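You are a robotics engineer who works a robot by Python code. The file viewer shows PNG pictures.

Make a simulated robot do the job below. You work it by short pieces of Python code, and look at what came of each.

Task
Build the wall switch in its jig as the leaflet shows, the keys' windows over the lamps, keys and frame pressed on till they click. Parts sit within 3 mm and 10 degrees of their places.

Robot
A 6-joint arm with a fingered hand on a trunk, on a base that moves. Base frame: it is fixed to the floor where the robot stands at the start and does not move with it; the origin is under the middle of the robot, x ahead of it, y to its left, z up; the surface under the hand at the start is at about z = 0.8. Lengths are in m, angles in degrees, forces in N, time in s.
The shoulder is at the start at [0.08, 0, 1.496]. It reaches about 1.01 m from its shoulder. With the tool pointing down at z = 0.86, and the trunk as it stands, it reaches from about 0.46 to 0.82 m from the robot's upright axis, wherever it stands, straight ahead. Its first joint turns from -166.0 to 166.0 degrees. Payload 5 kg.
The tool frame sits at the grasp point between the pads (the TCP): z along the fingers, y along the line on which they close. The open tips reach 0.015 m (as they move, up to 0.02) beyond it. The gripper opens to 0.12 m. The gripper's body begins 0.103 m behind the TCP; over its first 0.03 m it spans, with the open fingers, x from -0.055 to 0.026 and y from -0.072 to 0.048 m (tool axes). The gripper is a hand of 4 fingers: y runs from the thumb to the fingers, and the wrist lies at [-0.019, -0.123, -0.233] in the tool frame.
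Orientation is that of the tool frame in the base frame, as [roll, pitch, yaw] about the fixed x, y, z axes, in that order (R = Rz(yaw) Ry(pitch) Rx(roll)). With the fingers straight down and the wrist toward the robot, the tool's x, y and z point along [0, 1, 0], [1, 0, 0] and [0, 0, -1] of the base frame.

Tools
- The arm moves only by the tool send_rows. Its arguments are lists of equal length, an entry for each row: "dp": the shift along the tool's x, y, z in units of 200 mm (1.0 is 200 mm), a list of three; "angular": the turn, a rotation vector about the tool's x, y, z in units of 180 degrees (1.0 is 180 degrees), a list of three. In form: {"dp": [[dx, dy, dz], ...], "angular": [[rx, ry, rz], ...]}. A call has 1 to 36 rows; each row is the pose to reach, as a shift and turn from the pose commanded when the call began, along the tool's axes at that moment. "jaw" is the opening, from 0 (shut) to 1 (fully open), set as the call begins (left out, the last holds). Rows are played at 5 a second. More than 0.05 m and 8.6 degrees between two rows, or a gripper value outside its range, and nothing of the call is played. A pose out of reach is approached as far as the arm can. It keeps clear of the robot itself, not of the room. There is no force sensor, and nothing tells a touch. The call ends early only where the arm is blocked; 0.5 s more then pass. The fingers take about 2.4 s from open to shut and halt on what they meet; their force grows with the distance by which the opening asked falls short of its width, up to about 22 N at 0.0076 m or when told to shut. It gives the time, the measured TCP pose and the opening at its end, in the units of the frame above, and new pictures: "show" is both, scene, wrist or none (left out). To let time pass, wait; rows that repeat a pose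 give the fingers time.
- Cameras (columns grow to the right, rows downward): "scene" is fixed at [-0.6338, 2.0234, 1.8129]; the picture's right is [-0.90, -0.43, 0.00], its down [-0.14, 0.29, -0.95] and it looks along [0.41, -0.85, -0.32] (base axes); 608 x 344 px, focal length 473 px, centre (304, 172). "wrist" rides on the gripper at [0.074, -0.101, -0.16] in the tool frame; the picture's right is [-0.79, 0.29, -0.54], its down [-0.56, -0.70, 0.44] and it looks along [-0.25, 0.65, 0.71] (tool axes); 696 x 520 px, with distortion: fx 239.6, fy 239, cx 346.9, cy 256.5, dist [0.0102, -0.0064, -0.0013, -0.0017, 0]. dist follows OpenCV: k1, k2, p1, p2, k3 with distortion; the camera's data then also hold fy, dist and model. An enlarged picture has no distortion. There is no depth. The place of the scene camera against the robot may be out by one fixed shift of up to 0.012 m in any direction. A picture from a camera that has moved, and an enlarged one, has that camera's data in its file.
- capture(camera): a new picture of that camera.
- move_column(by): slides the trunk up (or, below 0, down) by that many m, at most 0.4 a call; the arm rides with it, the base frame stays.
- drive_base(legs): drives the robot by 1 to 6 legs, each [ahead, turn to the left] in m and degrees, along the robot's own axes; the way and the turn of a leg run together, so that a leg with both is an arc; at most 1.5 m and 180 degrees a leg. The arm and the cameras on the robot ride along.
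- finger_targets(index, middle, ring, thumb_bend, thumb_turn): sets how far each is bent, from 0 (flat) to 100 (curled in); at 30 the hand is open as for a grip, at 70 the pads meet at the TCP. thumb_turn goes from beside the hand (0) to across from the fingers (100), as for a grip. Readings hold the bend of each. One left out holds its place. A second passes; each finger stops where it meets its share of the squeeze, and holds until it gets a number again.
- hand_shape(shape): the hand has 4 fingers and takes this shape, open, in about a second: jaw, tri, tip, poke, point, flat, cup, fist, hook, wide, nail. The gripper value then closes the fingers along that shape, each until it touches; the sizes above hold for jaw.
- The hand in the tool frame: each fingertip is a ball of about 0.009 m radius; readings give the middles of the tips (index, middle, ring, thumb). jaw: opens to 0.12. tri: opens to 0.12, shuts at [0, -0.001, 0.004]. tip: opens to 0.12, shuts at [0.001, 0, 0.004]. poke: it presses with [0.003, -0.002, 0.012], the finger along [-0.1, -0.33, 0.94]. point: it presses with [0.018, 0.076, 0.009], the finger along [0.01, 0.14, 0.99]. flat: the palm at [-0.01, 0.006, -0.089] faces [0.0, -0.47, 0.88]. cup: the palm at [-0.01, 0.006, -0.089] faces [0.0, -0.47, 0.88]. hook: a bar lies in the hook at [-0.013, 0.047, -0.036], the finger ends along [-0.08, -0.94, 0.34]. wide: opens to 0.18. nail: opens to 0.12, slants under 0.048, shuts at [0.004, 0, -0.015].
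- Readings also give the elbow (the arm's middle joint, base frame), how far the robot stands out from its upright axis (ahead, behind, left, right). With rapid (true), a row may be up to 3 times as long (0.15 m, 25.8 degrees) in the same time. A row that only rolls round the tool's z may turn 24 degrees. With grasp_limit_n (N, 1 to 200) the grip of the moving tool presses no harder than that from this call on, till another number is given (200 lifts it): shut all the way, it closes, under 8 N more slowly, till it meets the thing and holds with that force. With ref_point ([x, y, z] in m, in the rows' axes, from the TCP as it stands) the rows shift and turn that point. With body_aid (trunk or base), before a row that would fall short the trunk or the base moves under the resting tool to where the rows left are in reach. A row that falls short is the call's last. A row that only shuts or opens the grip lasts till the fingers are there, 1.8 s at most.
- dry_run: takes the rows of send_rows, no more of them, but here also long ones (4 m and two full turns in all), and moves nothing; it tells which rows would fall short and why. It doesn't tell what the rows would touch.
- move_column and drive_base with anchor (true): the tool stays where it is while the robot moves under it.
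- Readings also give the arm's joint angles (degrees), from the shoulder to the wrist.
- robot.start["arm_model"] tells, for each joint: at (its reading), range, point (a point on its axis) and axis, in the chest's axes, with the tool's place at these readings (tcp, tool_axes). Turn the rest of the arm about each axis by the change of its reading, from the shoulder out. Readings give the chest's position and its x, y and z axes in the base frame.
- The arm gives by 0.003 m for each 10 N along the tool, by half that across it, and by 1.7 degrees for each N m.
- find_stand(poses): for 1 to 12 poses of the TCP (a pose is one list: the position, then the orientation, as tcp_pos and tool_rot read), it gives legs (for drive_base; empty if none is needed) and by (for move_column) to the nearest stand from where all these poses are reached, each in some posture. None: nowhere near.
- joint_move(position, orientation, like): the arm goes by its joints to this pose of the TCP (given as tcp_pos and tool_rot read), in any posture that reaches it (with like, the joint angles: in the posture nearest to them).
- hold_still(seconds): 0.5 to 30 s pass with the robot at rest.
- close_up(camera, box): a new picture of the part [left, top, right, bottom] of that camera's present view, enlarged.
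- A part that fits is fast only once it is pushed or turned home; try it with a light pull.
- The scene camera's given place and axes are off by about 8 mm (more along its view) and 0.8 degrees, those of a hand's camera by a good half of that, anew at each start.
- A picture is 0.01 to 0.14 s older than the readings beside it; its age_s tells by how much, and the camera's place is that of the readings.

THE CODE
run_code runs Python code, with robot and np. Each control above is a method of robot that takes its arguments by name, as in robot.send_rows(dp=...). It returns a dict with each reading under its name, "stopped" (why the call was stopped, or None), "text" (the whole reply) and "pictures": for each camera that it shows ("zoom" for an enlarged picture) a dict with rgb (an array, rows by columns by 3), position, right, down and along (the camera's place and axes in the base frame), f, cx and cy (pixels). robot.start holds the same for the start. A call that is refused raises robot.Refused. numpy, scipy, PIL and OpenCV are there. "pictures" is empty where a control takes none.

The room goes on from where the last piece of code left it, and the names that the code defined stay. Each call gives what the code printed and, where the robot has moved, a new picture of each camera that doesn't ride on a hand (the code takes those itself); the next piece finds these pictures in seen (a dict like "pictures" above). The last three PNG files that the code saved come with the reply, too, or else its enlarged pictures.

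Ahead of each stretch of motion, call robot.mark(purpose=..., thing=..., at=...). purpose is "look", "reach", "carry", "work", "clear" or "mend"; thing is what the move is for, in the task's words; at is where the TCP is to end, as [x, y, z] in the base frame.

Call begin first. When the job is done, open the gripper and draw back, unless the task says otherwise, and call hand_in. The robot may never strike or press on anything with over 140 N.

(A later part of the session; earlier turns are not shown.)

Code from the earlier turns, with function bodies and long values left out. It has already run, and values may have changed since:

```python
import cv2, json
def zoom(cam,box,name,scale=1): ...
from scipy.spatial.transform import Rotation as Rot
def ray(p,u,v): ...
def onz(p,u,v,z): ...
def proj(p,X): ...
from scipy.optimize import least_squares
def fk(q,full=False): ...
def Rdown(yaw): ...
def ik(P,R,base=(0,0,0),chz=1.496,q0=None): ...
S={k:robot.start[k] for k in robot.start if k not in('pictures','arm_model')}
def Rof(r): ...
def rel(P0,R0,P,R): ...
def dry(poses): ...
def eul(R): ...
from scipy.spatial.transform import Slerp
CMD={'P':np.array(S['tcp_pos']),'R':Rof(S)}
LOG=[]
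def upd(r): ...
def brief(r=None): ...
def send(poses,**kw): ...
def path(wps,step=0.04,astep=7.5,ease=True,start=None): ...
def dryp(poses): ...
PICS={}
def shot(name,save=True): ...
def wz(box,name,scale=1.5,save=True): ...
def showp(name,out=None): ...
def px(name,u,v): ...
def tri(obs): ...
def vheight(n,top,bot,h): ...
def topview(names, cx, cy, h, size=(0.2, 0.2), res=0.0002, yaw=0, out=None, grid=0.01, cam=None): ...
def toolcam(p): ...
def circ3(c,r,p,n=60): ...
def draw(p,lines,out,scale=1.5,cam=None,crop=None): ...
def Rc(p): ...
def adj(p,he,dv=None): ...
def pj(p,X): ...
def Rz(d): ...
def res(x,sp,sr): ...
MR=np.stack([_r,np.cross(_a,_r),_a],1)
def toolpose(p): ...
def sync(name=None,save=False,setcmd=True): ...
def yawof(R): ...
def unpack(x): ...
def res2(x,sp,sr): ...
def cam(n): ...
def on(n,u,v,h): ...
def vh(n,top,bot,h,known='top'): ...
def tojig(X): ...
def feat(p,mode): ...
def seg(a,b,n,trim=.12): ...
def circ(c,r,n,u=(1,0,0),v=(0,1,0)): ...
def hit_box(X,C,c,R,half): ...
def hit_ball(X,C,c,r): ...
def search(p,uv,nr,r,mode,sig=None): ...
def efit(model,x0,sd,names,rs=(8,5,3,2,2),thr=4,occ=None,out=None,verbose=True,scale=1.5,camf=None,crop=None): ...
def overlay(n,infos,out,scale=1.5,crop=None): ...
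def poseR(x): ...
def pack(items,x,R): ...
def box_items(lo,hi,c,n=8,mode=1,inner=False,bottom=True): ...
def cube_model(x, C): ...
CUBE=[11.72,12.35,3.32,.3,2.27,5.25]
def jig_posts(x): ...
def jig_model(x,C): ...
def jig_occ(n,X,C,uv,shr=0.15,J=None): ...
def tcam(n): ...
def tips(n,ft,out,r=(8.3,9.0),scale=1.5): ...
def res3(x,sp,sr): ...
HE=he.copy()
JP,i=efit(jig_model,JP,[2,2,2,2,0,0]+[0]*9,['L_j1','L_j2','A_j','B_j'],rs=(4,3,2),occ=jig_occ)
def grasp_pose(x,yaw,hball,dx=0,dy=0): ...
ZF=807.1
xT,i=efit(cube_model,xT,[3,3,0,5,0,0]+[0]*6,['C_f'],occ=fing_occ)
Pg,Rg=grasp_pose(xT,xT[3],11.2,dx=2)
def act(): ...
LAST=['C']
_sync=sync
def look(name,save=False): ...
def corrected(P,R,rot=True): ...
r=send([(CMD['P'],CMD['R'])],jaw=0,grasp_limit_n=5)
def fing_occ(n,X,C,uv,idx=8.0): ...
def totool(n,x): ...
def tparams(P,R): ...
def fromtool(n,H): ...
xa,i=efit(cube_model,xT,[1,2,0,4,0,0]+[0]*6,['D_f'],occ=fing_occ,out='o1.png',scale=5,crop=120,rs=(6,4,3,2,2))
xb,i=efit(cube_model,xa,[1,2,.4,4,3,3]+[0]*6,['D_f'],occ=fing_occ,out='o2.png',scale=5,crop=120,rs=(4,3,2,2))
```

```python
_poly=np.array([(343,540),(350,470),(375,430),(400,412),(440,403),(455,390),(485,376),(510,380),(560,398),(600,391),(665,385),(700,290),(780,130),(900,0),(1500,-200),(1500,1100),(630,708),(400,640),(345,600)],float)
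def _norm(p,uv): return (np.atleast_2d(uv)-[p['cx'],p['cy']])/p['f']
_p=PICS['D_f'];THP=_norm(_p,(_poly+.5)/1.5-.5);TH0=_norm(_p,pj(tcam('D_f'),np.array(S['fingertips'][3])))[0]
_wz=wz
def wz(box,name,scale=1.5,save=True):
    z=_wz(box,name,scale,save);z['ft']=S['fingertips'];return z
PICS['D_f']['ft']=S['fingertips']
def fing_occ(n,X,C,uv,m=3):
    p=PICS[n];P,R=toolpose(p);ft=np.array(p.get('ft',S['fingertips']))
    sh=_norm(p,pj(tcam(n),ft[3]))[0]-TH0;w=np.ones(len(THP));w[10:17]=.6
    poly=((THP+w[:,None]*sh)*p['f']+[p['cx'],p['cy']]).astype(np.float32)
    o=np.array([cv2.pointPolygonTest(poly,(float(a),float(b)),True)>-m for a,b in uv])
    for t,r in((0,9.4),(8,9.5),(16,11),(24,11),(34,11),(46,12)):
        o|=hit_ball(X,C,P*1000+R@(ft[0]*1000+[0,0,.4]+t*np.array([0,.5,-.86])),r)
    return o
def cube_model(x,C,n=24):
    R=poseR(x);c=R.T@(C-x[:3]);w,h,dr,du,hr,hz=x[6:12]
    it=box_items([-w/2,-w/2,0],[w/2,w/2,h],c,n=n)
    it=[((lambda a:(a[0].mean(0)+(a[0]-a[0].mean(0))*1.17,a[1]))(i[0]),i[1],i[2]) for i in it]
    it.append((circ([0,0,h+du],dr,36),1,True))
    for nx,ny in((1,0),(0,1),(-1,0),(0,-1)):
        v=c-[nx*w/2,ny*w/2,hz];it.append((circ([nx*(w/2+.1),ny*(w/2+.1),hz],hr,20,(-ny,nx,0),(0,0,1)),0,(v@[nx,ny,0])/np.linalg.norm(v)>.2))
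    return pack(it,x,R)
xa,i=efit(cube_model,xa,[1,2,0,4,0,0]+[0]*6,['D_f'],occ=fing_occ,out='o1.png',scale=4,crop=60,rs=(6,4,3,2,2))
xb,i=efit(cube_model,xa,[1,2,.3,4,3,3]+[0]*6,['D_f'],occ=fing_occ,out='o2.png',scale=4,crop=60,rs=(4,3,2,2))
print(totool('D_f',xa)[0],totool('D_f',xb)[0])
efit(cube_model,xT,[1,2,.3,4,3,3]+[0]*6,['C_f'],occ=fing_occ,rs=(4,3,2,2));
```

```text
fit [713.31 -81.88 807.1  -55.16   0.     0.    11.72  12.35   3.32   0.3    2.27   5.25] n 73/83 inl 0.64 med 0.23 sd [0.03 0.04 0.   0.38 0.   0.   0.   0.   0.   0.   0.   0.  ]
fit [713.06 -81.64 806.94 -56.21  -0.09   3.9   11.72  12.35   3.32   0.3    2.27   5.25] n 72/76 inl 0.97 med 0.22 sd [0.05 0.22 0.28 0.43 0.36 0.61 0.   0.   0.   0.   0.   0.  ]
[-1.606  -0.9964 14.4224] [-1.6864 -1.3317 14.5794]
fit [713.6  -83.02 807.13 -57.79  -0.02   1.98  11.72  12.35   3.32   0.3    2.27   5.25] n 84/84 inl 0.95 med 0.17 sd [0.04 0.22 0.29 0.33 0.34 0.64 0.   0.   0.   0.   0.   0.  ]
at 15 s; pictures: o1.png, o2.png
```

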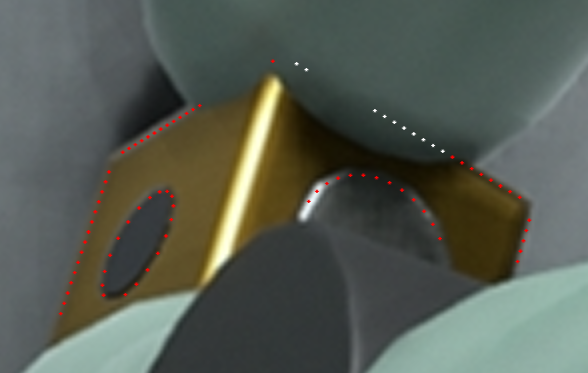

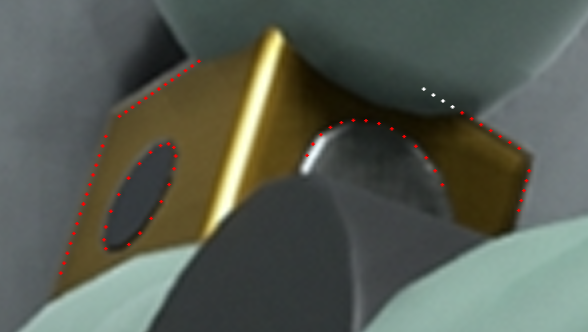

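```python
H=totool('D_f',xb)
def jigpt(X,Y,Z,J=None):
    J=JP if J is None else J
    return J[:3]+poseR(J)@np.array([X,Y,Z],float)
def place_pose(H,Pmm,yaw,tilt=0.0):
    """tool pose that puts the held part's origin at Pmm with this yaw; tool kept vertical unless tilt>0"""
    y0=tparams(np.zeros(3),Rdown(0)@H[1])
    R=Rdown(yaw-y0[3])
    if tilt:
        Rf=Rz(yaw)@H[1].T;R=Rot.from_rotvec(tilt*Rot.from_matrix(Rf@R.T).as_rotvec()).as_matrix()@R
    return (np.array(Pmm)-R@H[0])/1000,R
def carry(Pt,Rt,zt=0.875,lift=0.028,step=0.04,via=None,drop=0.012):
    P0,R0=CMD['P'].copy(),CMD['R'];d=Pt-P0;d[2]=0;L=np.linalg.norm(d);u=d/L
    sl=Slerp([0,1],Rot.from_matrix([R0,Rt]))
    rows=[(P0+[0,0,.008],R0),(P0+[0,0,lift*.8],R0)]
    a=P0+u*min(.035,L/4);a[2]=max(zt-.008,P0[2]+lift);m=(P0+Pt)/2;m[2]=zt
    if via is not None: m[:2]=via
    b=Pt-u*min(.02,L/5);b[2]=min(zt,Pt[2]+drop)
    return rows+path([(a,sl(.12).as_matrix()),(m,sl(.55).as_matrix()),(b,sl(.97).as_matrix()),(Pt,Rt)],step=step,astep=7.5,start=rows[-1])
Pt,Rt=place_pose(H,jigpt(11.99,23.92,27),JP[3]-90)
print(Pt,yawof(Rt))
rows=carry(Pt,Rt);t=dryp(rows);print(len(rows),t[:200]);print(np.array([a for a,b in rows]))
assert t.startswith('every')
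robot.mark(purpose='carry',thing='terminal to the back pocket of L1',at=place_pose(H,jigpt(11.99,23.92,0),JP[3]-90)[0].tolist())
r=send(rows);look('E',True);print(r['fingertips'],r['joint angles'])
wz([290,262,406,349],'E_f');wz([255,275,371,362],'E_j')
```

```text
[ 0.4348 -0.1676  0.8596] -105.48986842884719
10 every row is in reach
fingertips at the last pose, as now bent (base frame): [[0.433, -0.18, 0.855], [0.425, -0.159, 0.922], [0.405, -0.15, 0.931], [0.438, -0.154, 0.856]]
[[ 0.7158 -0.0826  0.8287]
 [ 0.7158 -0.0826  0.8431]
 [ 0.6974 -0.0882  0.8597]
 [ 0.6599 -0.0995  0.8702]
 [ 0.6179 -0.1122  0.8738]
 [ 0.5752 -0.1251  0.875 ]
 [ 0.5328 -0.1379  0.8747]
 [ 0.4903 -0.1508  0.8736]
 [ 0.4507 -0.1628  0.8709]
 [ 0.4348 -0.1676  0.8596]]
actual [ 0.4339 -0.1653  0.8612] yaw -105.24 tilt [ 0.21 -0.37] | off cmd mm [-0.87  2.31  1.57] [-0.37 -0.21  0.25] gap 0.0057
[[0.0019, 0.0135, 0.0051], [-0.0105, -0.0028, -0.0664], [-0.0334, -0.0063, -0.077], [0.0007, -0.0132, 0.0038]] [6.1, -0.3, 0.0, 110.2, -39.8, -111.0, 84.9]
at 17 s; pictures: scene, E.png, E_f.png, E_j.png
```

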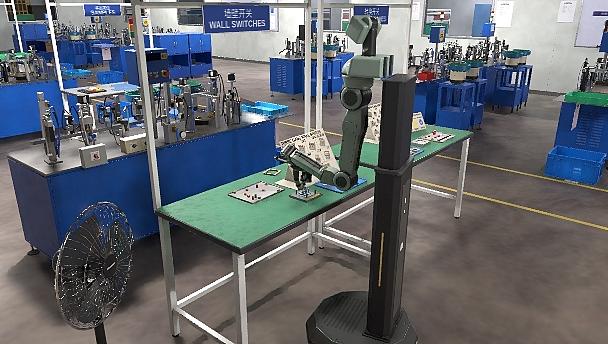

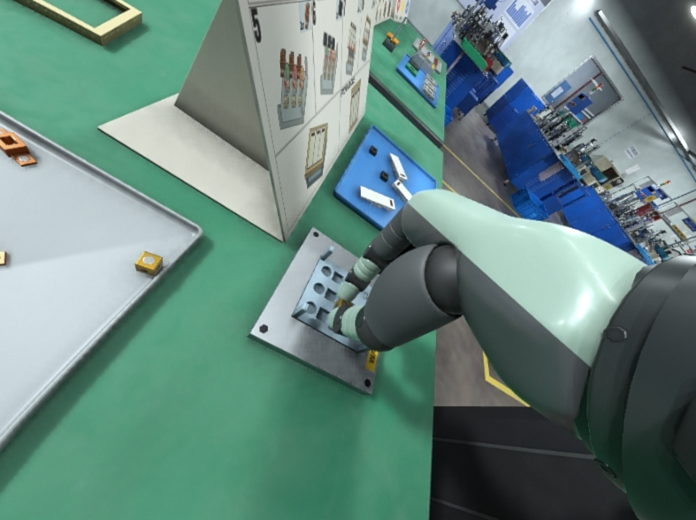

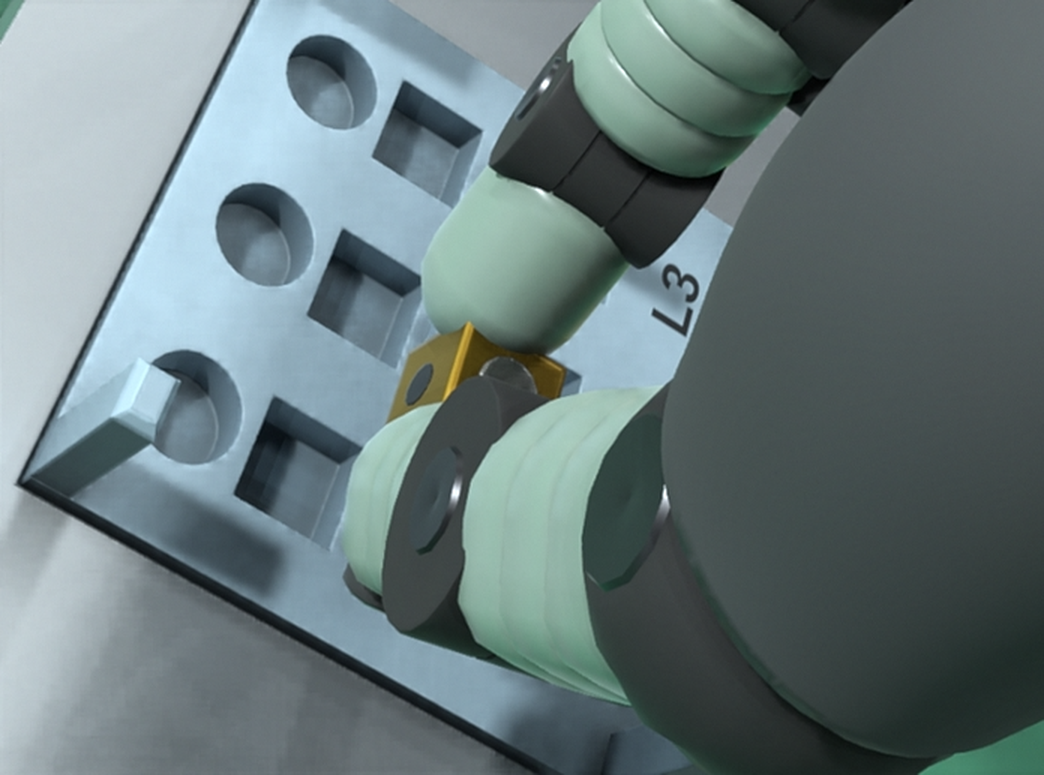

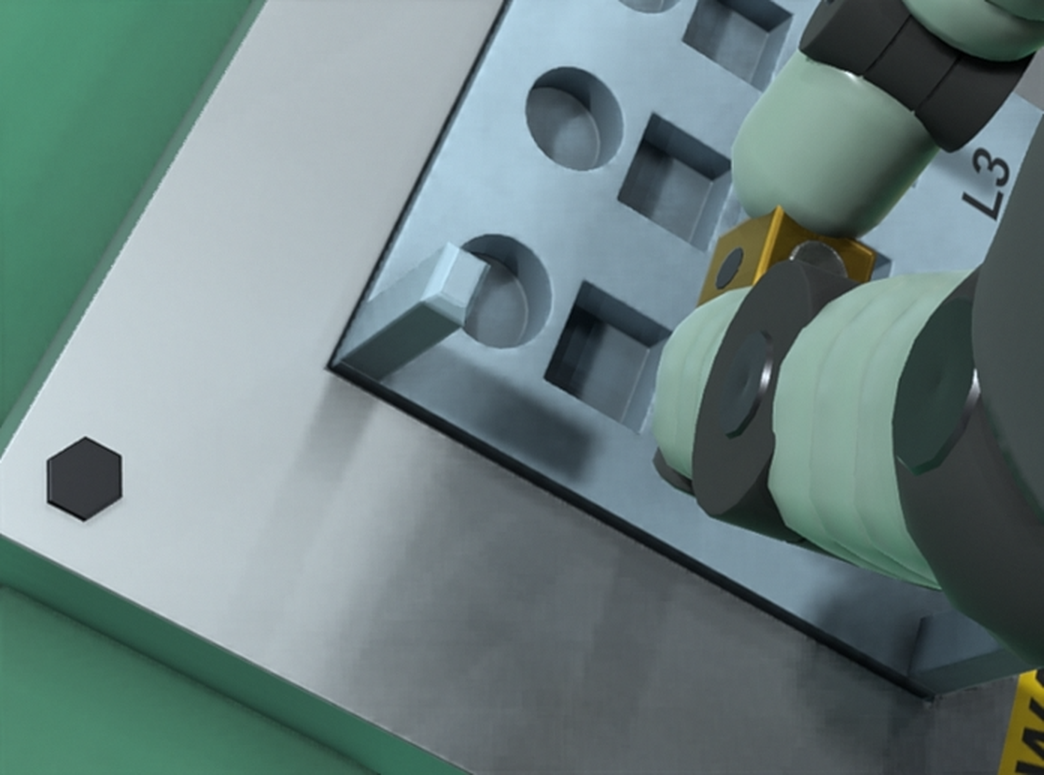

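```python
wz([335,135,451,222],'E_k',save=False);wz([0,110,116,197],'E_b',save=False);wz([40,0,156,87],'E_fr',save=False);wz([100,220,216,307],'E_t',save=False)
wz([280,240,396,327],'E_j2',save=False)
def held_occ(x,half):
    def f(n,X,C,uv):
        R=poseR(x);return hit_box(X,C,x[:3]+R@[0,0,half[2]],R,np.array(half)+.8)
    return f
def both(*fs):
    return lambda *a: np.any([f(*a) for f in fs],0)
def fit_jig(names,held=None,out=None,sd=(2,2,1.5,.5,0,0),rs=(10,6,3,2,2)):
    oc=both(jig_occ,fing_occ,*([held] if held else []))
    return efit(jig_model,JP,list(sd)+[0]*9,names,rs=rs,occ=oc,out=out)
xc,ic=efit(cube_model,np.r_[fromtool('E_f',H),CUBE],[1,1,.2,3,2,2]+[0]*6,['E_f'],occ=fing_occ,rs=(4,3,2,2))
print('in hand',totool('E_f',xc)[0],H[0])
J,ij=fit_jig(['E_j','E_j2','E_f'],held_occ(xc,(5.9,5.9,6.2)))
overlay('E_f',[ij,ic],'o1.png')
def injig(x,J): return tparams(poseR(J).T@(x[:3]-J[:3]),poseR(J).T@poseR(x))
print('part in jig',injig(xc,J))
```

```text
fit [ 432.63 -163.8   846.51 -104.06    0.23    3.49   11.72   12.35    3.32    0.3     2.27    5.25] n 74/78 inl 0.99 med 0.22 sd [0.11 0.12 0.19 0.37 0.33 0.58 0.   0.   0.   0.   0.   0.  ]
in hand [-1.6815 -1.1585 14.6346] [-1.6864 -1.3317 14.5794]
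fit [ 416.37 -187.34  817.67  -14.68    0.      0.     23.92   11.99    6.45   26.96    6.42    3.46    2.47   21.9    21.2 ] n 375/376 inl 0.98 med 0.17 sd [0.05 0.06 0.11 0.03 0.   0.   0.   0.   0.   0.   0.   0.   0.   0.   0.  ]
part in jig [  9.7674  26.8939  28.8395 -89.3781   0.2277   3.4853]
at 17 s; pictures: o1.png
```

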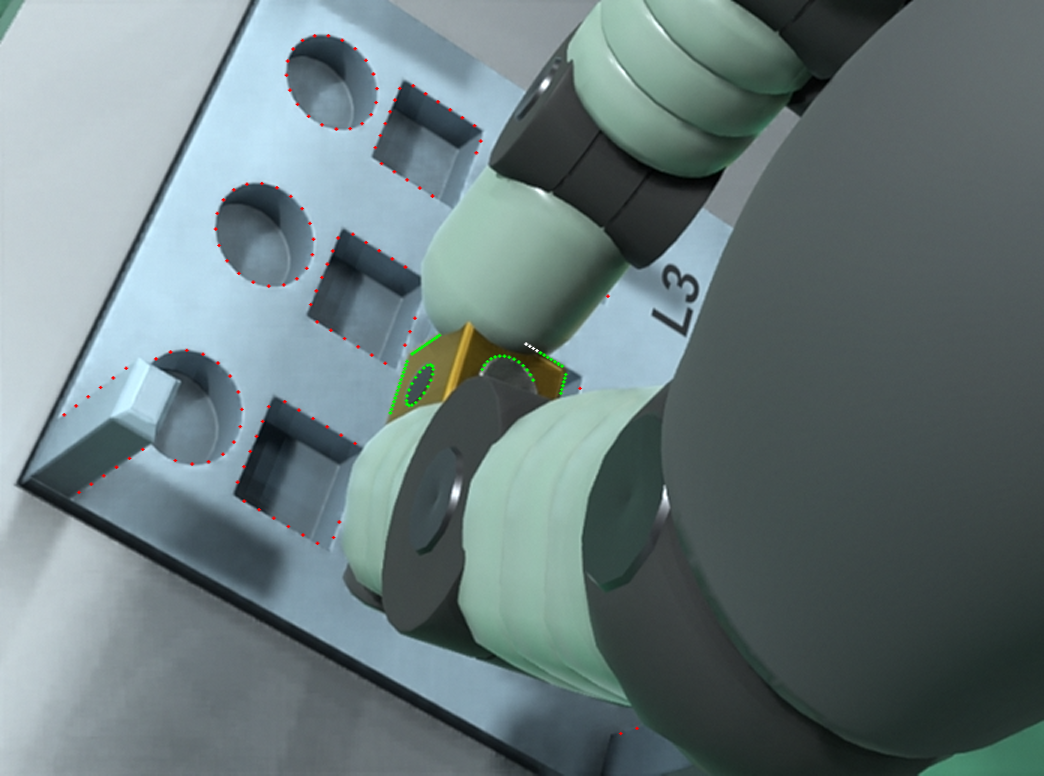

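```python
def corr(model,x,n,occ=None,r=2):
    c=cam(n);C=c['position']*1000;X,Tn,md,vis=model(x,C);uv=pj(c,X/1000);d=pj(c,(X+Tn*.1)/1000)-uv
    d/=np.linalg.norm(d,axis=1)[:,None]+1e-12;nr=np.stack([-d[:,1],d[:,0]],1);H_,W=c['rgb'].shape[:2]
    vis=vis&(uv[:,0]>r+3)&(uv[:,0]<W-r-4)&(uv[:,1]>r+3)&(uv[:,1]<H_-r-4)
    if occ: vis=vis&~occ(n,X,C,uv)
    off=np.zeros(len(X));g=np.zeros(len(X))
    for m,nm in enumerate(('rgb','yel')):
        k=vis&(md==m)
        if k.any(): off[k],g[k]=search(PICS[n],uv[k],nr[k],r,nm)
    ok=vis&(g>5)&(abs(off)<1.2)
    return n,((X-x[:3])@poseR(x))[ok],(uv+nr*off[:,None])[ok],nr[ok]
OBJ={'jig':JP[:4].copy(),'T1':[626.1,-32.5,807.1,-19.5],'T2':[713.7,-83.3,807.1,-57.2],'T3':[689.5,-25.7,807.1,-92],'T4':[748.5,-101.1,807.1,-42.1],'T5':[791.7,-41.6,807.1,-50.3],'T6':[581.7,-170.6,807.1,-93.7]}
OBS=[]
def addobs(o,n,occ=None):
    if o=='jig':
        oc=both(jig_occ,*([occ] if occ else []));x,i=efit(jig_model,JP,[2,2,2,1,0,0]+[0]*9,[n],rs=(10,6,3,2),occ=oc,verbose=False);OBS.append((o,)+corr(jig_model,x,n,oc))
    else:
        x,i=efit(cube_model,np.r_[OBJ[o],0,0,CUBE],[3,3,0,5,0,0]+[0]*6,[n],rs=(12,8,4,2,2),occ=occ,verbose=False);OBS.append((o,)+corr(cube_model,x,n,occ))
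    print(o,n,x[:4].round(2),len(OBS[-1][2]),round(i['inl'],2))
for n in('L_j1','L_j2','A_j','B_j'): addobs('jig',n)
addobs('jig','E_f',both(fing_occ,held_occ(xc,(5.9,5.9,6.2))))
for o,ns in dict(T1=['s_a','A_a','B_a','C_a'],T3=['s_a','A_a'],T4=['s_b','A_b','B_b','C_b'],T5=['s_b','A_b','B_c','C_b'],T6=['s_d','L_t','C_t','E_t']).items():
    for n in ns: addobs(o,n)
addobs('T2','B_b');addobs('T2','C_f',fing_occ)
FO=[('A_f',LOG[2]['fingertips'][0],(353,141),4),('A_f',LOG[2]['fingertips'][3],(281,386),6),('jaw_idx',LOG[0]['fingertips'][0],(227,255),4),('jaw_thumb',LOG[0]['fingertips'][3],(208,309),8)]
def bundle(sp,sr,verbose=True):
    vs=sorted({o[1].split('_')[0] for o in OBS});os_=list(OBJ);k=6+6*len(vs)
    def un(x): return x[:6],{v:x[6+6*i:12+6*i] for i,v in enumerate(vs)},{o:x[k+4*i:k+4+4*i] for i,o in enumerate(os_)}
    def f(x):
        he,dv,ob=un(x);out=[he[:3]/6,he[3:]/.5]
        for v in vs: out+=[dv[v][:3]/sp,dv[v][3:]/sr]
        for o,n,X,q,nr in OBS:
            c=adj(PICS[n],he,dv[n.split('_')[0]]);out.append(((pj(c,(X@Rz(ob[o][3]).T+ob[o][:3])/1000)-q)*nr).sum(1)/(1.0 if o=='jig' else 1.8))
        out.append([(ob[o][2]-ob['T1'][2])/.03 for o in os_ if o[0]=='T'])
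        for n,ft,uv,sg in FO:
            P,R=toolpose(PICS[n]);out.append((pj(adj(PICS[n],he),P+R@ft)[0]-uv)/sg/2)
        return np.concatenate(out)
    s=least_squares(f,np.r_[HE,np.zeros(6*len(vs)),np.concatenate([OBJ[o] for o in os_])]);he,dv,ob=un(s.x)
    if verbose:
        print('cost %.1f'%s.cost,'he',he,'tool',MR@he[:3],'fing',s.fun[-8:].round(1));print({v:d.round(2).tolist() for v,d in dv.items()});print({v:d.round(2).tolist() for v,d in ob.items()})
    return he,dv,ob
for sp,sr in((.03,.005),(.15,.03),(.5,.1)): bundle(sp,sr)
```

```text
jig L_j1 [ 415.9  -186.03  817.19  -14.68] 195 0.99
jig L_j2 [ 415.92 -186.09  817.19  -14.66] 235 0.99
jig A_j [ 416.13 -185.65  818.42  -14.65] 224 0.99
jig B_j [ 416.69 -185.79  818.11  -14.66] 176 0.98
jig E_f [ 416.43 -187.24  817.8   -14.69] 126 0.98
T1 s_a [626.14 -32.26 807.1  -20.16] 127 0.63
T1 A_a [626.05 -32.55 807.1  -19.47] 188 0.86
T1 B_a [626.71 -32.5  807.1  -18.99] 186 0.88
T1 C_a [626.14 -32.53 807.1  -19.55] 218 0.96
T3 s_a [689.28 -25.29 807.1  -98.04] 200 1.0
T3 A_a [689.64 -25.82 807.1  -97.16] 175 0.8
T4 s_b [ 748.22 -100.88  807.1   -41.82] 188 0.92
T4 A_b [ 748.33 -101.45  807.1   -42.71] 196 0.97
T4 B_b [ 748.61 -101.11  807.1   -42.67] 196 0.93
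T4 C_b [ 748.65 -101.27  807.1   -42.76] 217 0.93
T5 s_b [791.31 -41.27 807.1  -49.66] 202 0.88
T5 A_b [791.55 -41.94 807.1  -50.  ] 176 0.87
T5 B_c [791.72 -41.73 807.1  -50.31] 162 0.83
T5 C_b [791.73 -41.6  807.1  -50.17] 170 0.85
T6 s_d [ 581.76 -169.73  807.1   -92.58] 200 1.0
T6 L_t [ 581.21 -170.45  807.1   -93.88] 161 0.85
T6 C_t [ 582.1  -170.14  807.1   -94.06] 205 0.91
T6 E_t [ 581.87 -171.46  807.1   -93.76] 215 0.98
T2 B_b [713.94 -83.13 807.1  -56.87] 192 0.96
T2 C_f [713.7  -83.21 807.1  -57.39] 78 0.86
cost 538.5 he [ 4.3584 -1.0219 -9.1935 -0.4423 -0.2497  0.3645] tool [-0.5489 -4.0305 -9.3815] fing [-2.2 -1.2 -1.2 -0.5 -2.  -0.7 -0.3 -1.8]
{'A': [0.09, -0.06, -0.05, -0.0, -0.01, 0.02], 'B': [-0.12, 0.02, 0.12, -0.0, 0.01, -0.0], 'C': [0.22, -0.11, -0.03, -0.01, -0.0, -0.0], 'E': [-0.14, 0.3, -0.06, 0.01, 0.0, 0.0], 'L': [0.16, -0.18, 0.03, -0.01, -0.01, -0.01], 's': [-0.2, 0.04, -0.01, 0.0, 0.02, -0.0]}
{'jig': [415.08, -185.92, 819.56, -14.69], 'T1': [625.01, -32.66, 809.03, -19.53], 'T2': [712.47, -83.45, 809.03, -56.94], 'T3': [688.54, -25.93, 809.02, -97.66], 'T4': [747.39, -101.6, 809.02, -42.43], 'T5': [790.63, -42.02, 809.03, -50.43], 'T6': [580.93, -170.34, 808.93, -93.44]}
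cost 240.1 he [ 2.5937 -0.5085 -7.7273 -0.441  -0.1578  0.3023] tool [ 0.1871 -3.9412 -7.1505] fing [-1.  -1.5 -0.3 -0.6 -1.  -1.1  0.3 -1.7]
{'A': [0.14, 0.01, -0.22, -0.02, -0.02, 0.04], 'B': [-0.21, -0.02, 0.16, 0.02, -0.03, 0.02], 'C': [0.19, -0.25, -0.26, -0.04, 0.03, -0.06], 'E': [-0.23, 0.5, 0.01, 0.03, -0.02, -0.02], 'L': [0.39, -0.26, 0.14, -0.02, 0.0, 0.03], 's': [-0.27, 0.03, 0.17, 0.0, 0.03, -0.02]}
{'jig': [415.44, -186.14, 817.73, -14.63], 'T1': [625.4, -32.73, 806.83, -19.48], 'T2': [712.9, -83.54, 806.83, -56.88], 'T3': [688.87, -25.94, 806.82, -97.63], 'T4': [747.8, -101.67, 806.82, -42.41], 'T5': [790.99, -42.01, 806.84, -50.3], 'T6': [581.13, -170.49, 806.8, -93.46]}
cost 201.7 he [ 2.2219 -1.1179 -7.3259 -0.4729 -0.1658  0.2548] tool [ 0.7202 -3.3592 -6.932 ] fing [-0.6 -1.  -0.1 -0.2 -0.7 -0.8  0.5 -1.3]
{'A': [-0.06, 0.13, -0.31, -0.07, -0.08, 0.05], 'B': [-0.4, 0.02, 0.15, 0.0, -0.1, 0.04], 'C': [0.04, -0.22, -0.31, -0.05, 0.1, -0.12], 'E': [-0.14, 0.74, -0.19, 0.05, -0.09, 0.01], 'L': [0.7, -0.37, 0.29, 0.03, 0.07, 0.05], 's': [-0.15, -0.29, 0.37, -0.01, 0.04, -0.05]}
{'jig': [416.01, -186.37, 817.42, -14.59], 'T1': [625.89, -32.8, 806.7, -19.48], 'T2': [713.36, -83.55, 806.71, -56.87], 'T3': [689.31, -25.97, 806.7, -97.59], 'T4': [748.25, -101.65, 806.69, -42.4], 'T5': [791.39, -42.0, 806.72, -50.21], 'T6': [581.52, -170.57, 806.7, -93.45]}
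at 17 s; pictures: none, as the robot has not moved
```

```python
he,dv,ob=bundle(.3,.06);HE=he.copy();JP[:4]=ob['jig'];OBJ.update({k:v.copy() for k,v in ob.items()});ZF=ob['T1'][2]
for n in('C_f','D_f'):
    efit(cube_model,np.r_[OBJ['T4'],0,0,CUBE],[3,3,0,1,0,0]+[0]*6,[n],rs=(10,6,3,2,2))
xb,i=efit(cube_model,np.r_[xb[:2],ZF,xb[3:]],[1,2,0,4,3,3]+[0]*6,['D_f'],occ=fing_occ,rs=(6,4,3,2,2));H=totool('D_f',xb);print(H[0])
xc,ic=efit(cube_model,np.r_[fromtool('E_f',H),CUBE],[1,1,0,3,2,2]+[0]*6,['E_f'],occ=fing_occ,rs=(4,3,2,2));print(totool('E_f',xc)[0])
J,ij=fit_jig(['E_j','E_j2','E_f'],held_occ(xc,(5.9,5.9,6.2)));print(injig(xc,J))
```

```text
cost 212.2 he [ 2.3729 -0.8268 -7.4876 -0.4707 -0.1526  0.2777] tool [ 0.479  -3.6253 -7.0004] fing [-0.8 -1.3 -0.2 -0.4 -0.8 -1.   0.4 -1.5]
{'A': [0.06, 0.05, -0.3, -0.04, -0.05, 0.05], 'B': [-0.3, -0.02, 0.15, 0.02, -0.07, 0.03], 'C': [0.12, -0.27, -0.31, -0.05, 0.07, -0.09], 'E': [-0.2, 0.6, -0.08, 0.04, -0.05, -0.01], 'L': [0.54, -0.29, 0.25, -0.0, 0.03, 0.05], 's': [-0.22, -0.08, 0.29, -0.0, 0.03, -0.04]}
{'jig': [415.68, -186.25, 817.55, -14.61], 'T1': [625.63, -32.78, 806.74, -19.49], 'T2': [713.1, -83.56, 806.74, -56.89], 'T3': [689.07, -25.97, 806.73, -97.62], 'T4': [747.98, -101.68, 806.73, -42.42], 'T5': [791.15, -42.04, 806.75, -50.25], 'T6': [581.27, -170.53, 806.73, -93.46]}
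fit [ 748.01 -101.6   806.73  -42.76    0.      0.     11.72   12.35    3.32    0.3     2.27    5.25] n 197/197 inl 0.95 med 0.32 sd [0.02 0.02 0.   0.24 0.   0.   0.   0.   0.   0.   0.   0.  ]
fit [ 747.83 -100.81  806.73  -42.45    0.      0.     11.72   12.35    3.32    0.3     2.27    5.25] n 162/162 inl 0.97 med 0.37 sd [0.02 0.02 0.   0.26 0.   0.   0.   0.   0.   0.   0.   0.  ]
fit [712.35 -81.82 806.74 -56.46   0.06   4.01  11.72  12.35   3.32   0.3    2.27   5.25] n 60/66 inl 0.98 med 0.18 sd [0.05 0.08 0.   0.48 0.38 0.62 0.   0.   0.   0.   0.   0.  ]
[-2.3787 -1.5741 14.7817]
fit [ 432.06 -163.37  846.35 -104.4     0.39    3.48   11.72   12.35    3.32    0.3     2.27    5.25] n 61/67 inl 0.98 med 0.20 sd [0.05 0.07 0.   0.45 0.36 0.58 0.   0.   0.   0.   0.   0.  ]
[-2.3455 -1.4245 14.7827]
fit [ 415.9  -186.81  817.8   -14.68    0.      0.     23.92   11.99    6.45   26.96    6.42    3.46    2.47   21.9    21.2 ] n 360/369 inl 0.96 med 0.16 sd [0.05 0.06 0.12 0.03 0.   0.   0.   0.   0.   0.   0.   0.   0.   0.   0.  ]
[  9.6935  26.7714  28.5567 -89.7162   0.3877   3.4813]
at 17 s; pictures: none, as the robot has not moved
```

```python
def jmove(J,dj,dyaw=0,first=None,step=0.01,about=None,**kw):
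    """move the held part by dj (mm, jig axes); sideways part is done in the first stretch"""
    d=poseR(J)@np.array(dj,float)/1000;R=Rz(dyaw)@CMD['R'];P=CMD['P']+d
    if about is not None: P=P+(CMD['R']@about-R@about)/1000
    rows=[]
    if first:
        a=P.copy();a[2]=CMD['P'][2]-first/1000;rows=[(a,R)]
    rows+=path([(P,R)],step=step,start=rows[-1] if rows else None)
    return send(rows,**kw)
def measure_cube(tag,out='o1.png',free=(1,1,0,3,2,2)):
    look(tag);wz([290,262,406,349],tag+'_f',save=False);wz([262,268,378,355],tag+'_j',save=False)
    xc,ic=efit(cube_model,np.r_[fromtool(tag+'_f',H),CUBE],list(free)+[0]*6,[tag+'_f'],occ=fing_occ,rs=(4,3,2,2))
    J,ij=fit_jig([tag+'_j',tag+'_f'],held_occ(xc,(5.9,5.9,6.2)))
    if out: overlay(tag+'_f',[ij,ic],out)
    q=injig(xc,J);print('in hand',totool(tag+'_f',xc)[0].round(2),'part in jig',q.round(2));return q,J,xc
q=injig(xc,J)
r=jmove(J,np.array([11.99,23.92,2.0])-q[:3],first=4)
q,J,xc=measure_cube('F')
```

```text
actual [ 0.4357 -0.1701  0.8354] yaw -105.27 tilt [-0.04 -0.29] | off cmd mm [-0.52  0.82  2.35] [-0.29  0.05  0.22] gap 0.0057
fit [ 433.91 -168.14  820.59 -104.57    0.59    4.01   11.72   12.35    3.32    0.3     2.27    5.25] n 61/67 inl 0.92 med 0.21 sd [0.06 0.08 0.   0.55 0.39 0.6  0.   0.   0.   0.   0.   0.  ]
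fit [ 416.18 -185.21  818.27  -14.78    0.      0.     23.92   11.99    6.45   26.96    6.42    3.46    2.47   21.9    21.2 ] n 123/133 inl 0.88 med 0.25 sd [0.1  0.11 0.19 0.05 0.   0.   0.   0.   0.   0.   0.   0.   0.   0.   0.  ]
in hand [-2.3  -1.47 14.78] part in jig [ 12.78  21.02   2.32 -89.79   0.59   4.01]
at 18 s; pictures: scene, o1.png
```

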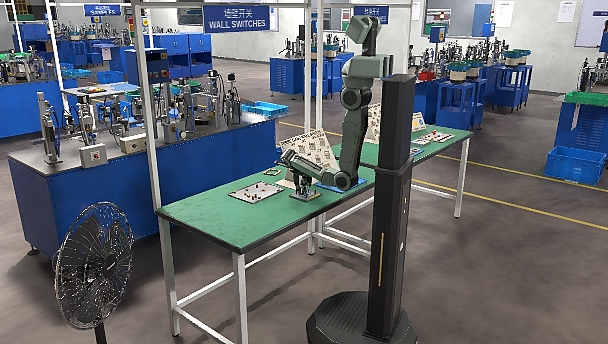

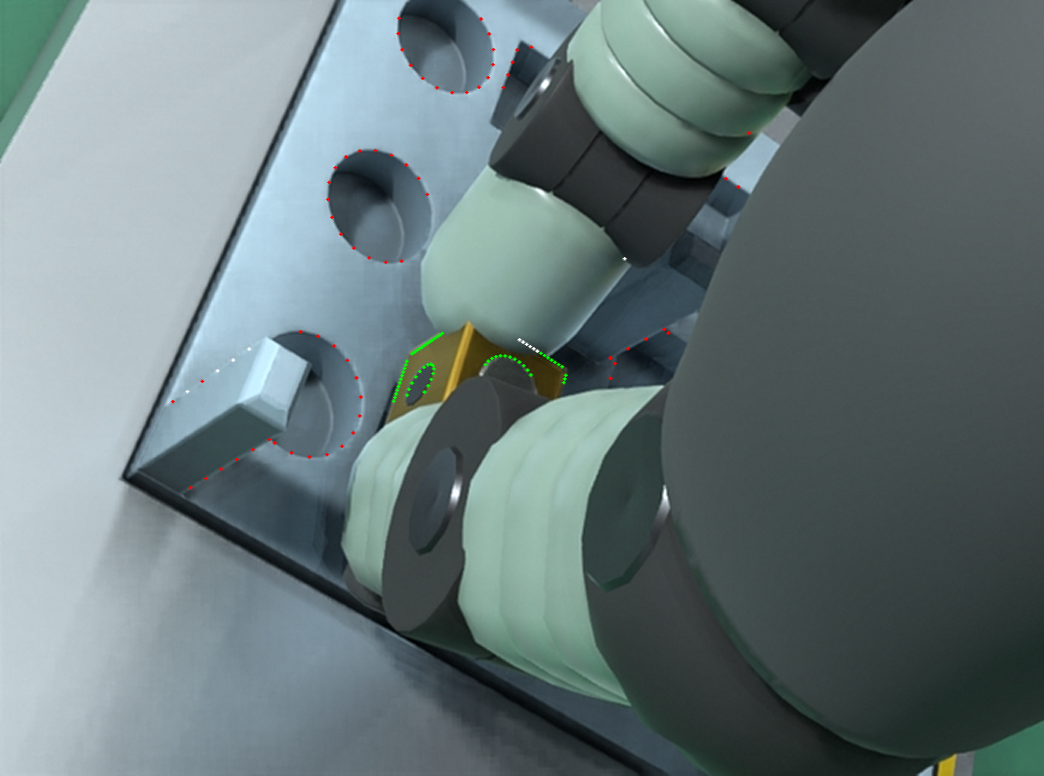

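```python
print(S['text'])
def Jac(q):
    T0,R0=fk(q);o=[]
    for i in(0,1,3,4,5,6):
        q2=np.array(q,float);q2[i]+=.1;T1,R1=fk(q2);o.append(np.r_[(T1-T0)*1000,np.degrees(Rot.from_matrix(R1@R0.T).as_rotvec())])
    return np.array(o).T
print(Jac(S['joint angles']).round(2))
for n,r in(('C',LOG[-5]),('D0',LOG[-4]),('D',LOG[-3]),('E',LOG[-2]),('F',LOG[-1])):
    p=PICS[n];q=ik(p['cmdP'],p['cmdR'],chz=1.421,q0=r['joint angles'])[0]
    print(n,'qcmd',q.round(2),'read-cmd',(np.array(r['joint angles'])-q).round(2))
    print('    fk-cmd',((fk(r['joint angles'])[0]+[0,0,1.421]-p['cmdP'])*1000).round(2),'tcp-cmd',((r['tcp_pos']-p['cmdP'])*1000).round(2),'cam-cmd',((p['P']-p['cmdP'])*1000).round(2),r['chest position'],r['robot x, y, heading'])
q,J,xc=measure_cube('F2',out=None)
```

```text
t: 18.1
tcp_pos: [0.4361, -0.1705, 0.8333]
tool_rot: [179.7, -0.1, -15.3]
finger_gap: 0.0057
shape: tip
bend: [66.0, 99.0, 100.0, 68.0, 100.0]
fingertips: [[0.0019, 0.0135, 0.0051], [-0.0105, -0.0028, -0.0664], [-0.0334, -0.0063, -0.077], [0.0007, -0.0132, 0.0038]]
joint angles: [7.0, -0.5, 0.0, 106.0, -38.9, -107.2, 87.0]
elbow: [0.1141, -0.0044, 1.0125]
joints allow a turn about the tool's z of: [10.0, -180.0]
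trunk travel left (down, up): [-0.7, 0.14]
robot x, y, heading: [0.0032, 0.0011, -0.1]
stands out: [0.558, 0.296, 0.338, 0.338]
chest position: [-0.0001, -0.0003, 1.4208]
chest axes: [[1.0, 0.0, -0.0001], [0.0, 1.0, 0.0001], [0.0001, -0.0001, 1.0]]
[[-0.3   1.01  0.31  0.11  0.44  0.06]
 [-0.62 -0.12 -0.04  0.38 -0.12 -0.05]
 [-0.    0.65  0.59 -0.21  0.04  0.02]
 [ 0.   -0.01 -0.01  0.1  -0.03 -0.02]
 [ 0.   -0.1  -0.1  -0.01 -0.08 -0.06]
 [-0.1   0.    0.    0.03  0.06 -0.08]]
C qcmd [ -1.    25.48   0.    69.28 -31.77 -75.36  60.7 ] read-cmd [-0.2   0.02  0.   -0.08 -0.43 -0.04  0.5 ]
    fk-cmd [0.3  0.54 0.32] tcp-cmd [-0.03 -0.27  0.28] cam-cmd [-0.21 -0.2   1.07] [-0.0004, -0.0002, 1.4208] [0.0032, 0.0011, -0.1]
D0 qcmd [ -1.05  25.69   0.    67.91 -32.05 -74.57  61.67] read-cmd [-0.15 -0.19  0.    0.29 -0.35 -0.03  0.03]
    fk-cmd [-0.62  0.14  0.58] tcp-cmd [-0.08  1.21  0.77] cam-cmd [-0.52  0.75  1.1 ] [-0.0002, -0.0003, 1.4208] [0.0032, 0.0011, -0.1]
D qcmd [ -1.05  25.69   0.    67.91 -32.05 -74.57  61.67] read-cmd [-0.15 -0.19  0.    0.29 -0.35 -0.03  0.13]
    fk-cmd [-0.54  0.15  0.6 ] tcp-cmd [-0.08  1.41  0.57] cam-cmd [-0.61  0.86  0.8 ] [-0.0003, -0.0002, 1.4207] [0.0032, 0.0011, -0.1]
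E qcmd [   6.78   -0.01    0.    109.79  -39.54 -110.85   84.47] read-cmd [-0.68 -0.29  0.    0.41 -0.26 -0.15  0.43]
    fk-cmd [-0.44  3.46  1.04] tcp-cmd [-0.07  3.77  1.72] cam-cmd [-0.87  2.31  1.57] [-0.0003, -0.0003, 1.4208] [0.0032, 0.0011, -0.1]
F qcmd [   7.27   -0.46    0.    105.76  -38.54 -107.08   87.08] read-cmd [-0.27 -0.04  0.    0.24 -0.36 -0.12 -0.08]
    fk-cmd [0.2  0.43 1.85] tcp-cmd [-0.17  0.42  0.27] cam-cmd [-0.52  0.82  2.35] [-0.0001, -0.0003, 1.4208] [0.0032, 0.0011, -0.1]
actual [ 0.4357 -0.1701  0.8354] yaw -105.27 tilt [-0.04 -0.29] | off cmd mm [-0.52  0.82  2.35] [-0.29  0.05  0.22] gap 0.0057
fit [ 433.91 -168.14  820.59 -104.61    0.59    4.03   11.72   12.35    3.32    0.3     2.27    5.25] n 61/67 inl 0.92 med 0.21 sd [0.06 0.08 0.   0.56 0.39 0.6  0.   0.   0.   0.   0.   0.  ]
fit [ 416.19 -185.2   818.27  -14.78    0.      0.     23.92   11.99    6.45   26.96    6.42    3.46    2.47   21.9    21.2 ] n 123/133 inl 0.88 med 0.24 sd [0.1  0.11 0.19 0.05 0.   0.   0.   0.   0.   0.   0.   0.   0.   0.   0.  ]
in hand [-2.3  -1.47 14.78] part in jig [ 12.78  21.02   2.31 -89.84   0.59   4.03]
at 18 s; pictures: 115_zoom.png, 116_zoom.png
```

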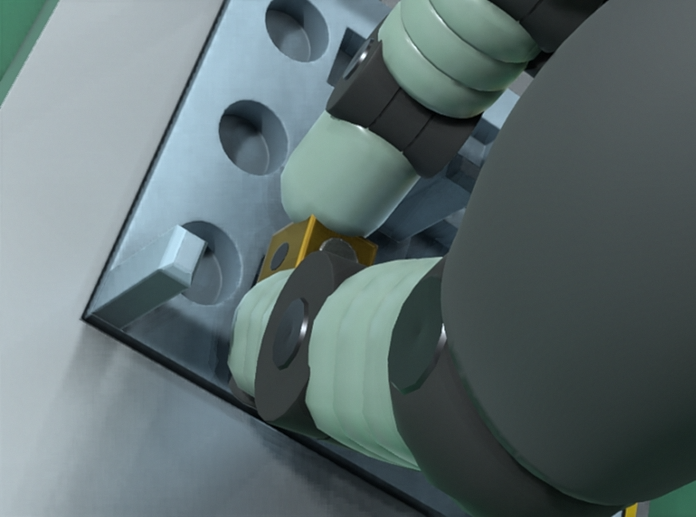

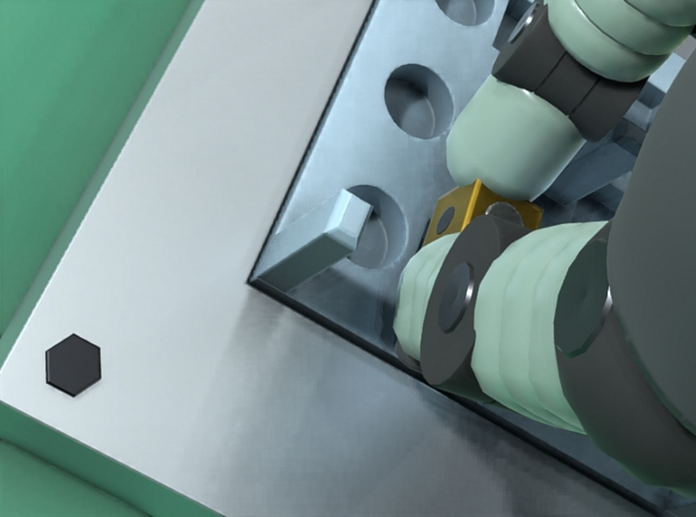

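```python
wz([290,205,406,292],'F_j2',save=False);wz([262,268,378,355],'F_j',save=False)
DV=dv
def camv(n):
    v=n.split('_')[0];return adj(PICS[n],HE,DV.get(v))
def hex_items(a,b,z,r,ang,which=((1,1),(1,-1),(-1,1),(-1,-1))):
    it=[]
    for sx,sy in which:
        t=np.radians(ang+60*np.arange(7));V=np.stack([sx*a+r*np.cos(t),sy*b+r*np.sin(t),np.full(7,z)],1)
        it+=[(seg(V[k],V[k+1],5,.2),0,True) for k in range(6)]
    return it
for n,uv in(('E_j',(85,479)),('B_j',(146,336)),('A_j',(106,285)),('L_j2',(1030,581))):
    print(n,[(poseR(JP).T@(onz(camv(n),*px(n,*uv),(JP[2]+h)/1000)*1000-JP[:3])).round(2) for h in(0,1,2)])
print([(poseR(JP).T@(onz(camv('E_j'),*px('E_j',*uv),(JP[2]+1)/1000)*1000-JP[:3])).round(2) for uv in[(86,437),(122,457),(122,499),(84,520),(48,501),(48,458)]])
showp('F_j2')
```

```text
E_j [array([56.92, 62.21,  0.  ]), array([57.06, 62.53,  1.  ]), array([57.2 , 62.86,  2.  ])]
B_j [array([57.71, 63.46,  0.  ]), array([58.35, 64.6 ,  1.  ]), array([58.99, 65.73,  2.  ])]
A_j [array([57.3 , 62.85,  0.  ]), array([57.77, 63.62,  1.  ]), array([58.23, 64.4 ,  2.  ])]
L_j2 [array([-56.73, -61.69,   0.  ]), array([-56.62, -61.36,   1.  ]), array([-56.51, -61.02,   2.  ])]
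[array([58.91, 59.05,  1.  ]), array([54.97, 59.13,  1.  ]), array([53.07, 62.58,  1.  ]), array([55.29, 65.87,  1.  ]), array([59.1 , 65.85,  1.  ]), array([61.07, 62.4 ,  1.  ])]
at 18 s; pictures: F_j2.png
```

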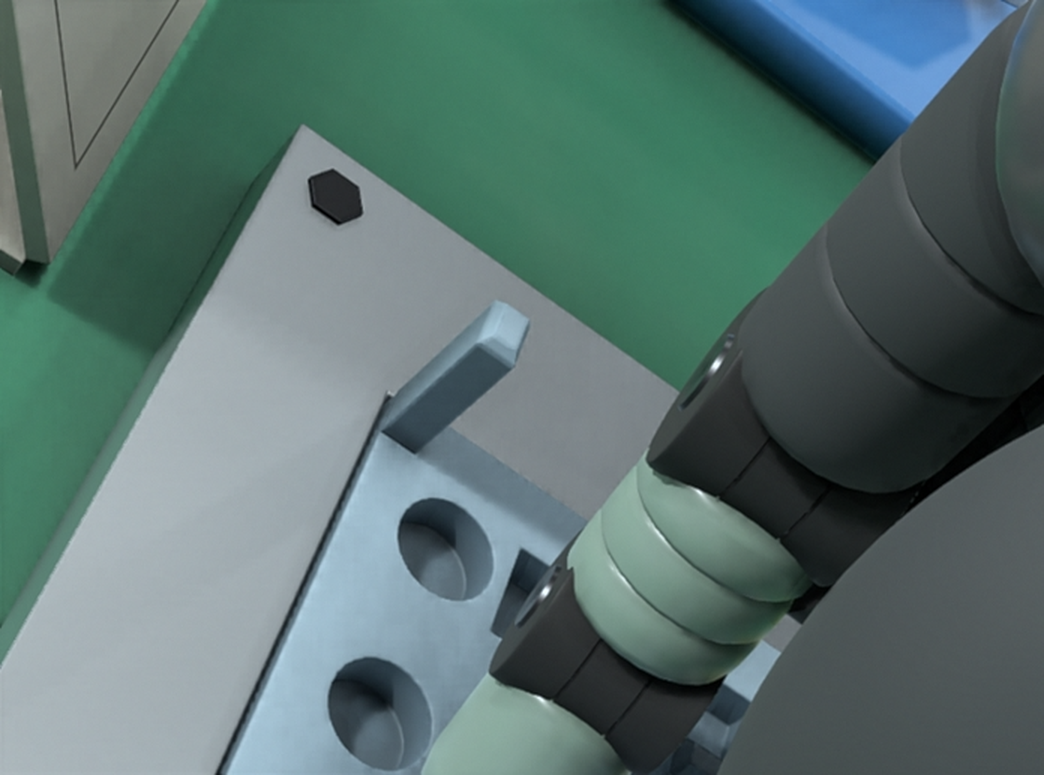

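```python
def hexm(x,C): return pack(hex_items(*x),JP,poseR(JP))
HX,i=efit(hexm,[56.75,61.75,-1.3,3.95,0],[.5,.5,1,.3,3],['L_jall','L_j2','A_j','B_j','E_j'],rs=(5,3,2,2),camf=camv,occ=both(jig_occ,lambda n,X,C,uv:(X[:,0]<400)&(n[0]!='L')))
_jm=jig_model
def jig_model(x,C):
    a=_jm(x,C);b=pack(hex_items(*HX,which=((1,1),(1,-1))),x,poseR(x))
    return tuple(np.concatenate([u,v]) for u,v in zip(a,b))
hc=held_occ(xc,(5.9,5.9,6.2))
for sd_ in((2,2,1.5,.5,0,0),(2,2,1.5,.5,.3,.3)):
    J,ij=fit_jig(['F_j','F_j2'],hc,sd=sd_);print(injig(xc,J).round(2))
overlay('F_j',[ij],'o1.png',1)
```

```text
fit [56.73 61.76 -1.4   3.98 -0.04] n 199/199 inl 0.90 med 0.27 sd [0.02 0.02 0.04 0.02 0.86]
fit [ 416.21 -185.15  818.42  -14.7     0.      0.     23.92   11.99    6.45   26.96    6.42    3.46    2.47   21.9    21.2 ] n 172/177 inl 0.88 med 0.29 sd [0.04 0.05 0.08 0.02 0.   0.   0.   0.   0.   0.   0.   0.   0.   0.   0.  ]
[ 12.8   20.94   2.16 -89.91   0.59   4.03]
fit [ 416.21 -185.16  818.38  -14.69   -0.02   -0.07   23.92   11.99    6.45   26.96    6.42    3.46    2.47   21.9    21.2 ] n 171/177 inl 0.88 med 0.27 sd [0.08 0.1  0.17 0.02 0.1  0.09 0.   0.   0.   0.   0.   0.   0.   0.   0.  ]
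[ 12.81  20.95   2.2  -89.92   0.52   4.06]
at 18 s; pictures: o1.png
```

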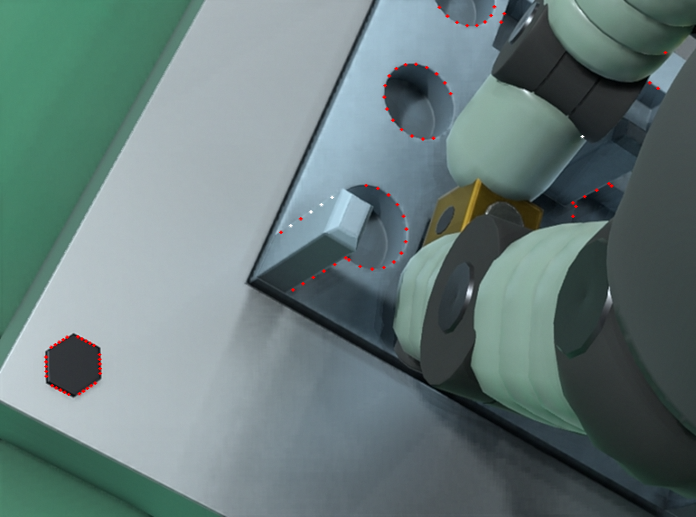

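```python
def measure_cube(tag,out='o1.png',free=(1,1,0,3,2,2),crop=None):
    look(tag);wz([290,262,406,349],tag+'_f',save=False)
    c=cam(tag);u=pj(c,np.array([jigpt(56.7,61.8,0),jigpt(56.7,-61.8,0)])/1000)
    wz([u[0,0]-10,u[0,1]-76,u[0,0]+106,u[0,1]+11],tag+'_j',save=False);wz([u[1,0]-45,u[1,1]-10,u[1,0]+71,u[1,1]+77],tag+'_j2',save=False)
    xc,ic=efit(cube_model,np.r_[fromtool(tag+'_f',H),CUBE],list(free)+[0]*6,[tag+'_f'],occ=fing_occ,rs=(4,3,2,2),verbose=False)
    J,ij=efit(jig_model,JP,[2,2,1.5,.5,.15,.15]+[0]*9,[tag+'_j',tag+'_j2',tag+'_f'],rs=(14,9,5,3,2,2),occ=both(jig_occ,fing_occ,held_occ(xc,(5.9,5.9,6.2))),verbose=False)
    if out: overlay(tag+'_f',[ij,ic],out,crop=crop)
    q=injig(xc,J);Pt,Rt=toolpose(PICS[tag]);tj=poseR(J).T@(Pt*1000-J[:3]);tb=poseR(JP)@tj+JP[:3]
    VIS.append((tag,tb,CMD['P']*1000,S['joint angles'],S['tcp_pos']))
    print('cube inl %.2f n %d, jig inl %.2f n %d'%(ic['inl'],ic['n'],ij['inl'],ij['n']),'in hand',totool(tag+'_f',xc)[0].round(2),'\nPART IN JIG',q.round(2),'tool seen - cmd',(tb-CMD['P']*1000).round(2));return q,J,xc
VIS=[]
q,J,xc=measure_cube('F3',out=None)
r=jmove(J,np.array([11.99,23.92+.2,1.0])-q[:3],step=0.002)
q,J,xc=measure_cube('G');print(S['joint angles'])
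```

```text
actual [ 0.4357 -0.1701  0.8354] yaw -105.27 tilt [-0.04 -0.29] | off cmd mm [-0.52  0.82  2.35] [-0.29  0.05  0.22] gap 0.0057
cube inl 0.90 n 61, jig inl 0.90 n 263 in hand [-2.3  -1.46 14.78] 
PART IN JIG [ 12.79  20.93   2.17 -89.9    0.5    3.95] tool seen - cmd [-1.06 -0.25  1.48]
actual [ 0.435  -0.1676  0.8336] yaw -105.17 tilt [ 0.04 -0.4 ] | off cmd mm [-1.28  0.05  1.73] [-0.4  -0.04  0.32] gap 0.0057
cube inl 0.97 n 62, jig inl 0.91 n 296 in hand [-2.11 -1.69 14.78] 
PART IN JIG [ 11.08  24.38   0.97 -89.52   1.88   5.4 ] tool seen - cmd [-2.15  0.08  1.45]
[6.4, -0.8, 0.0, 106.0, -38.9, -107.3, 87.6]
at 19 s; pictures: scene, o1.png
```

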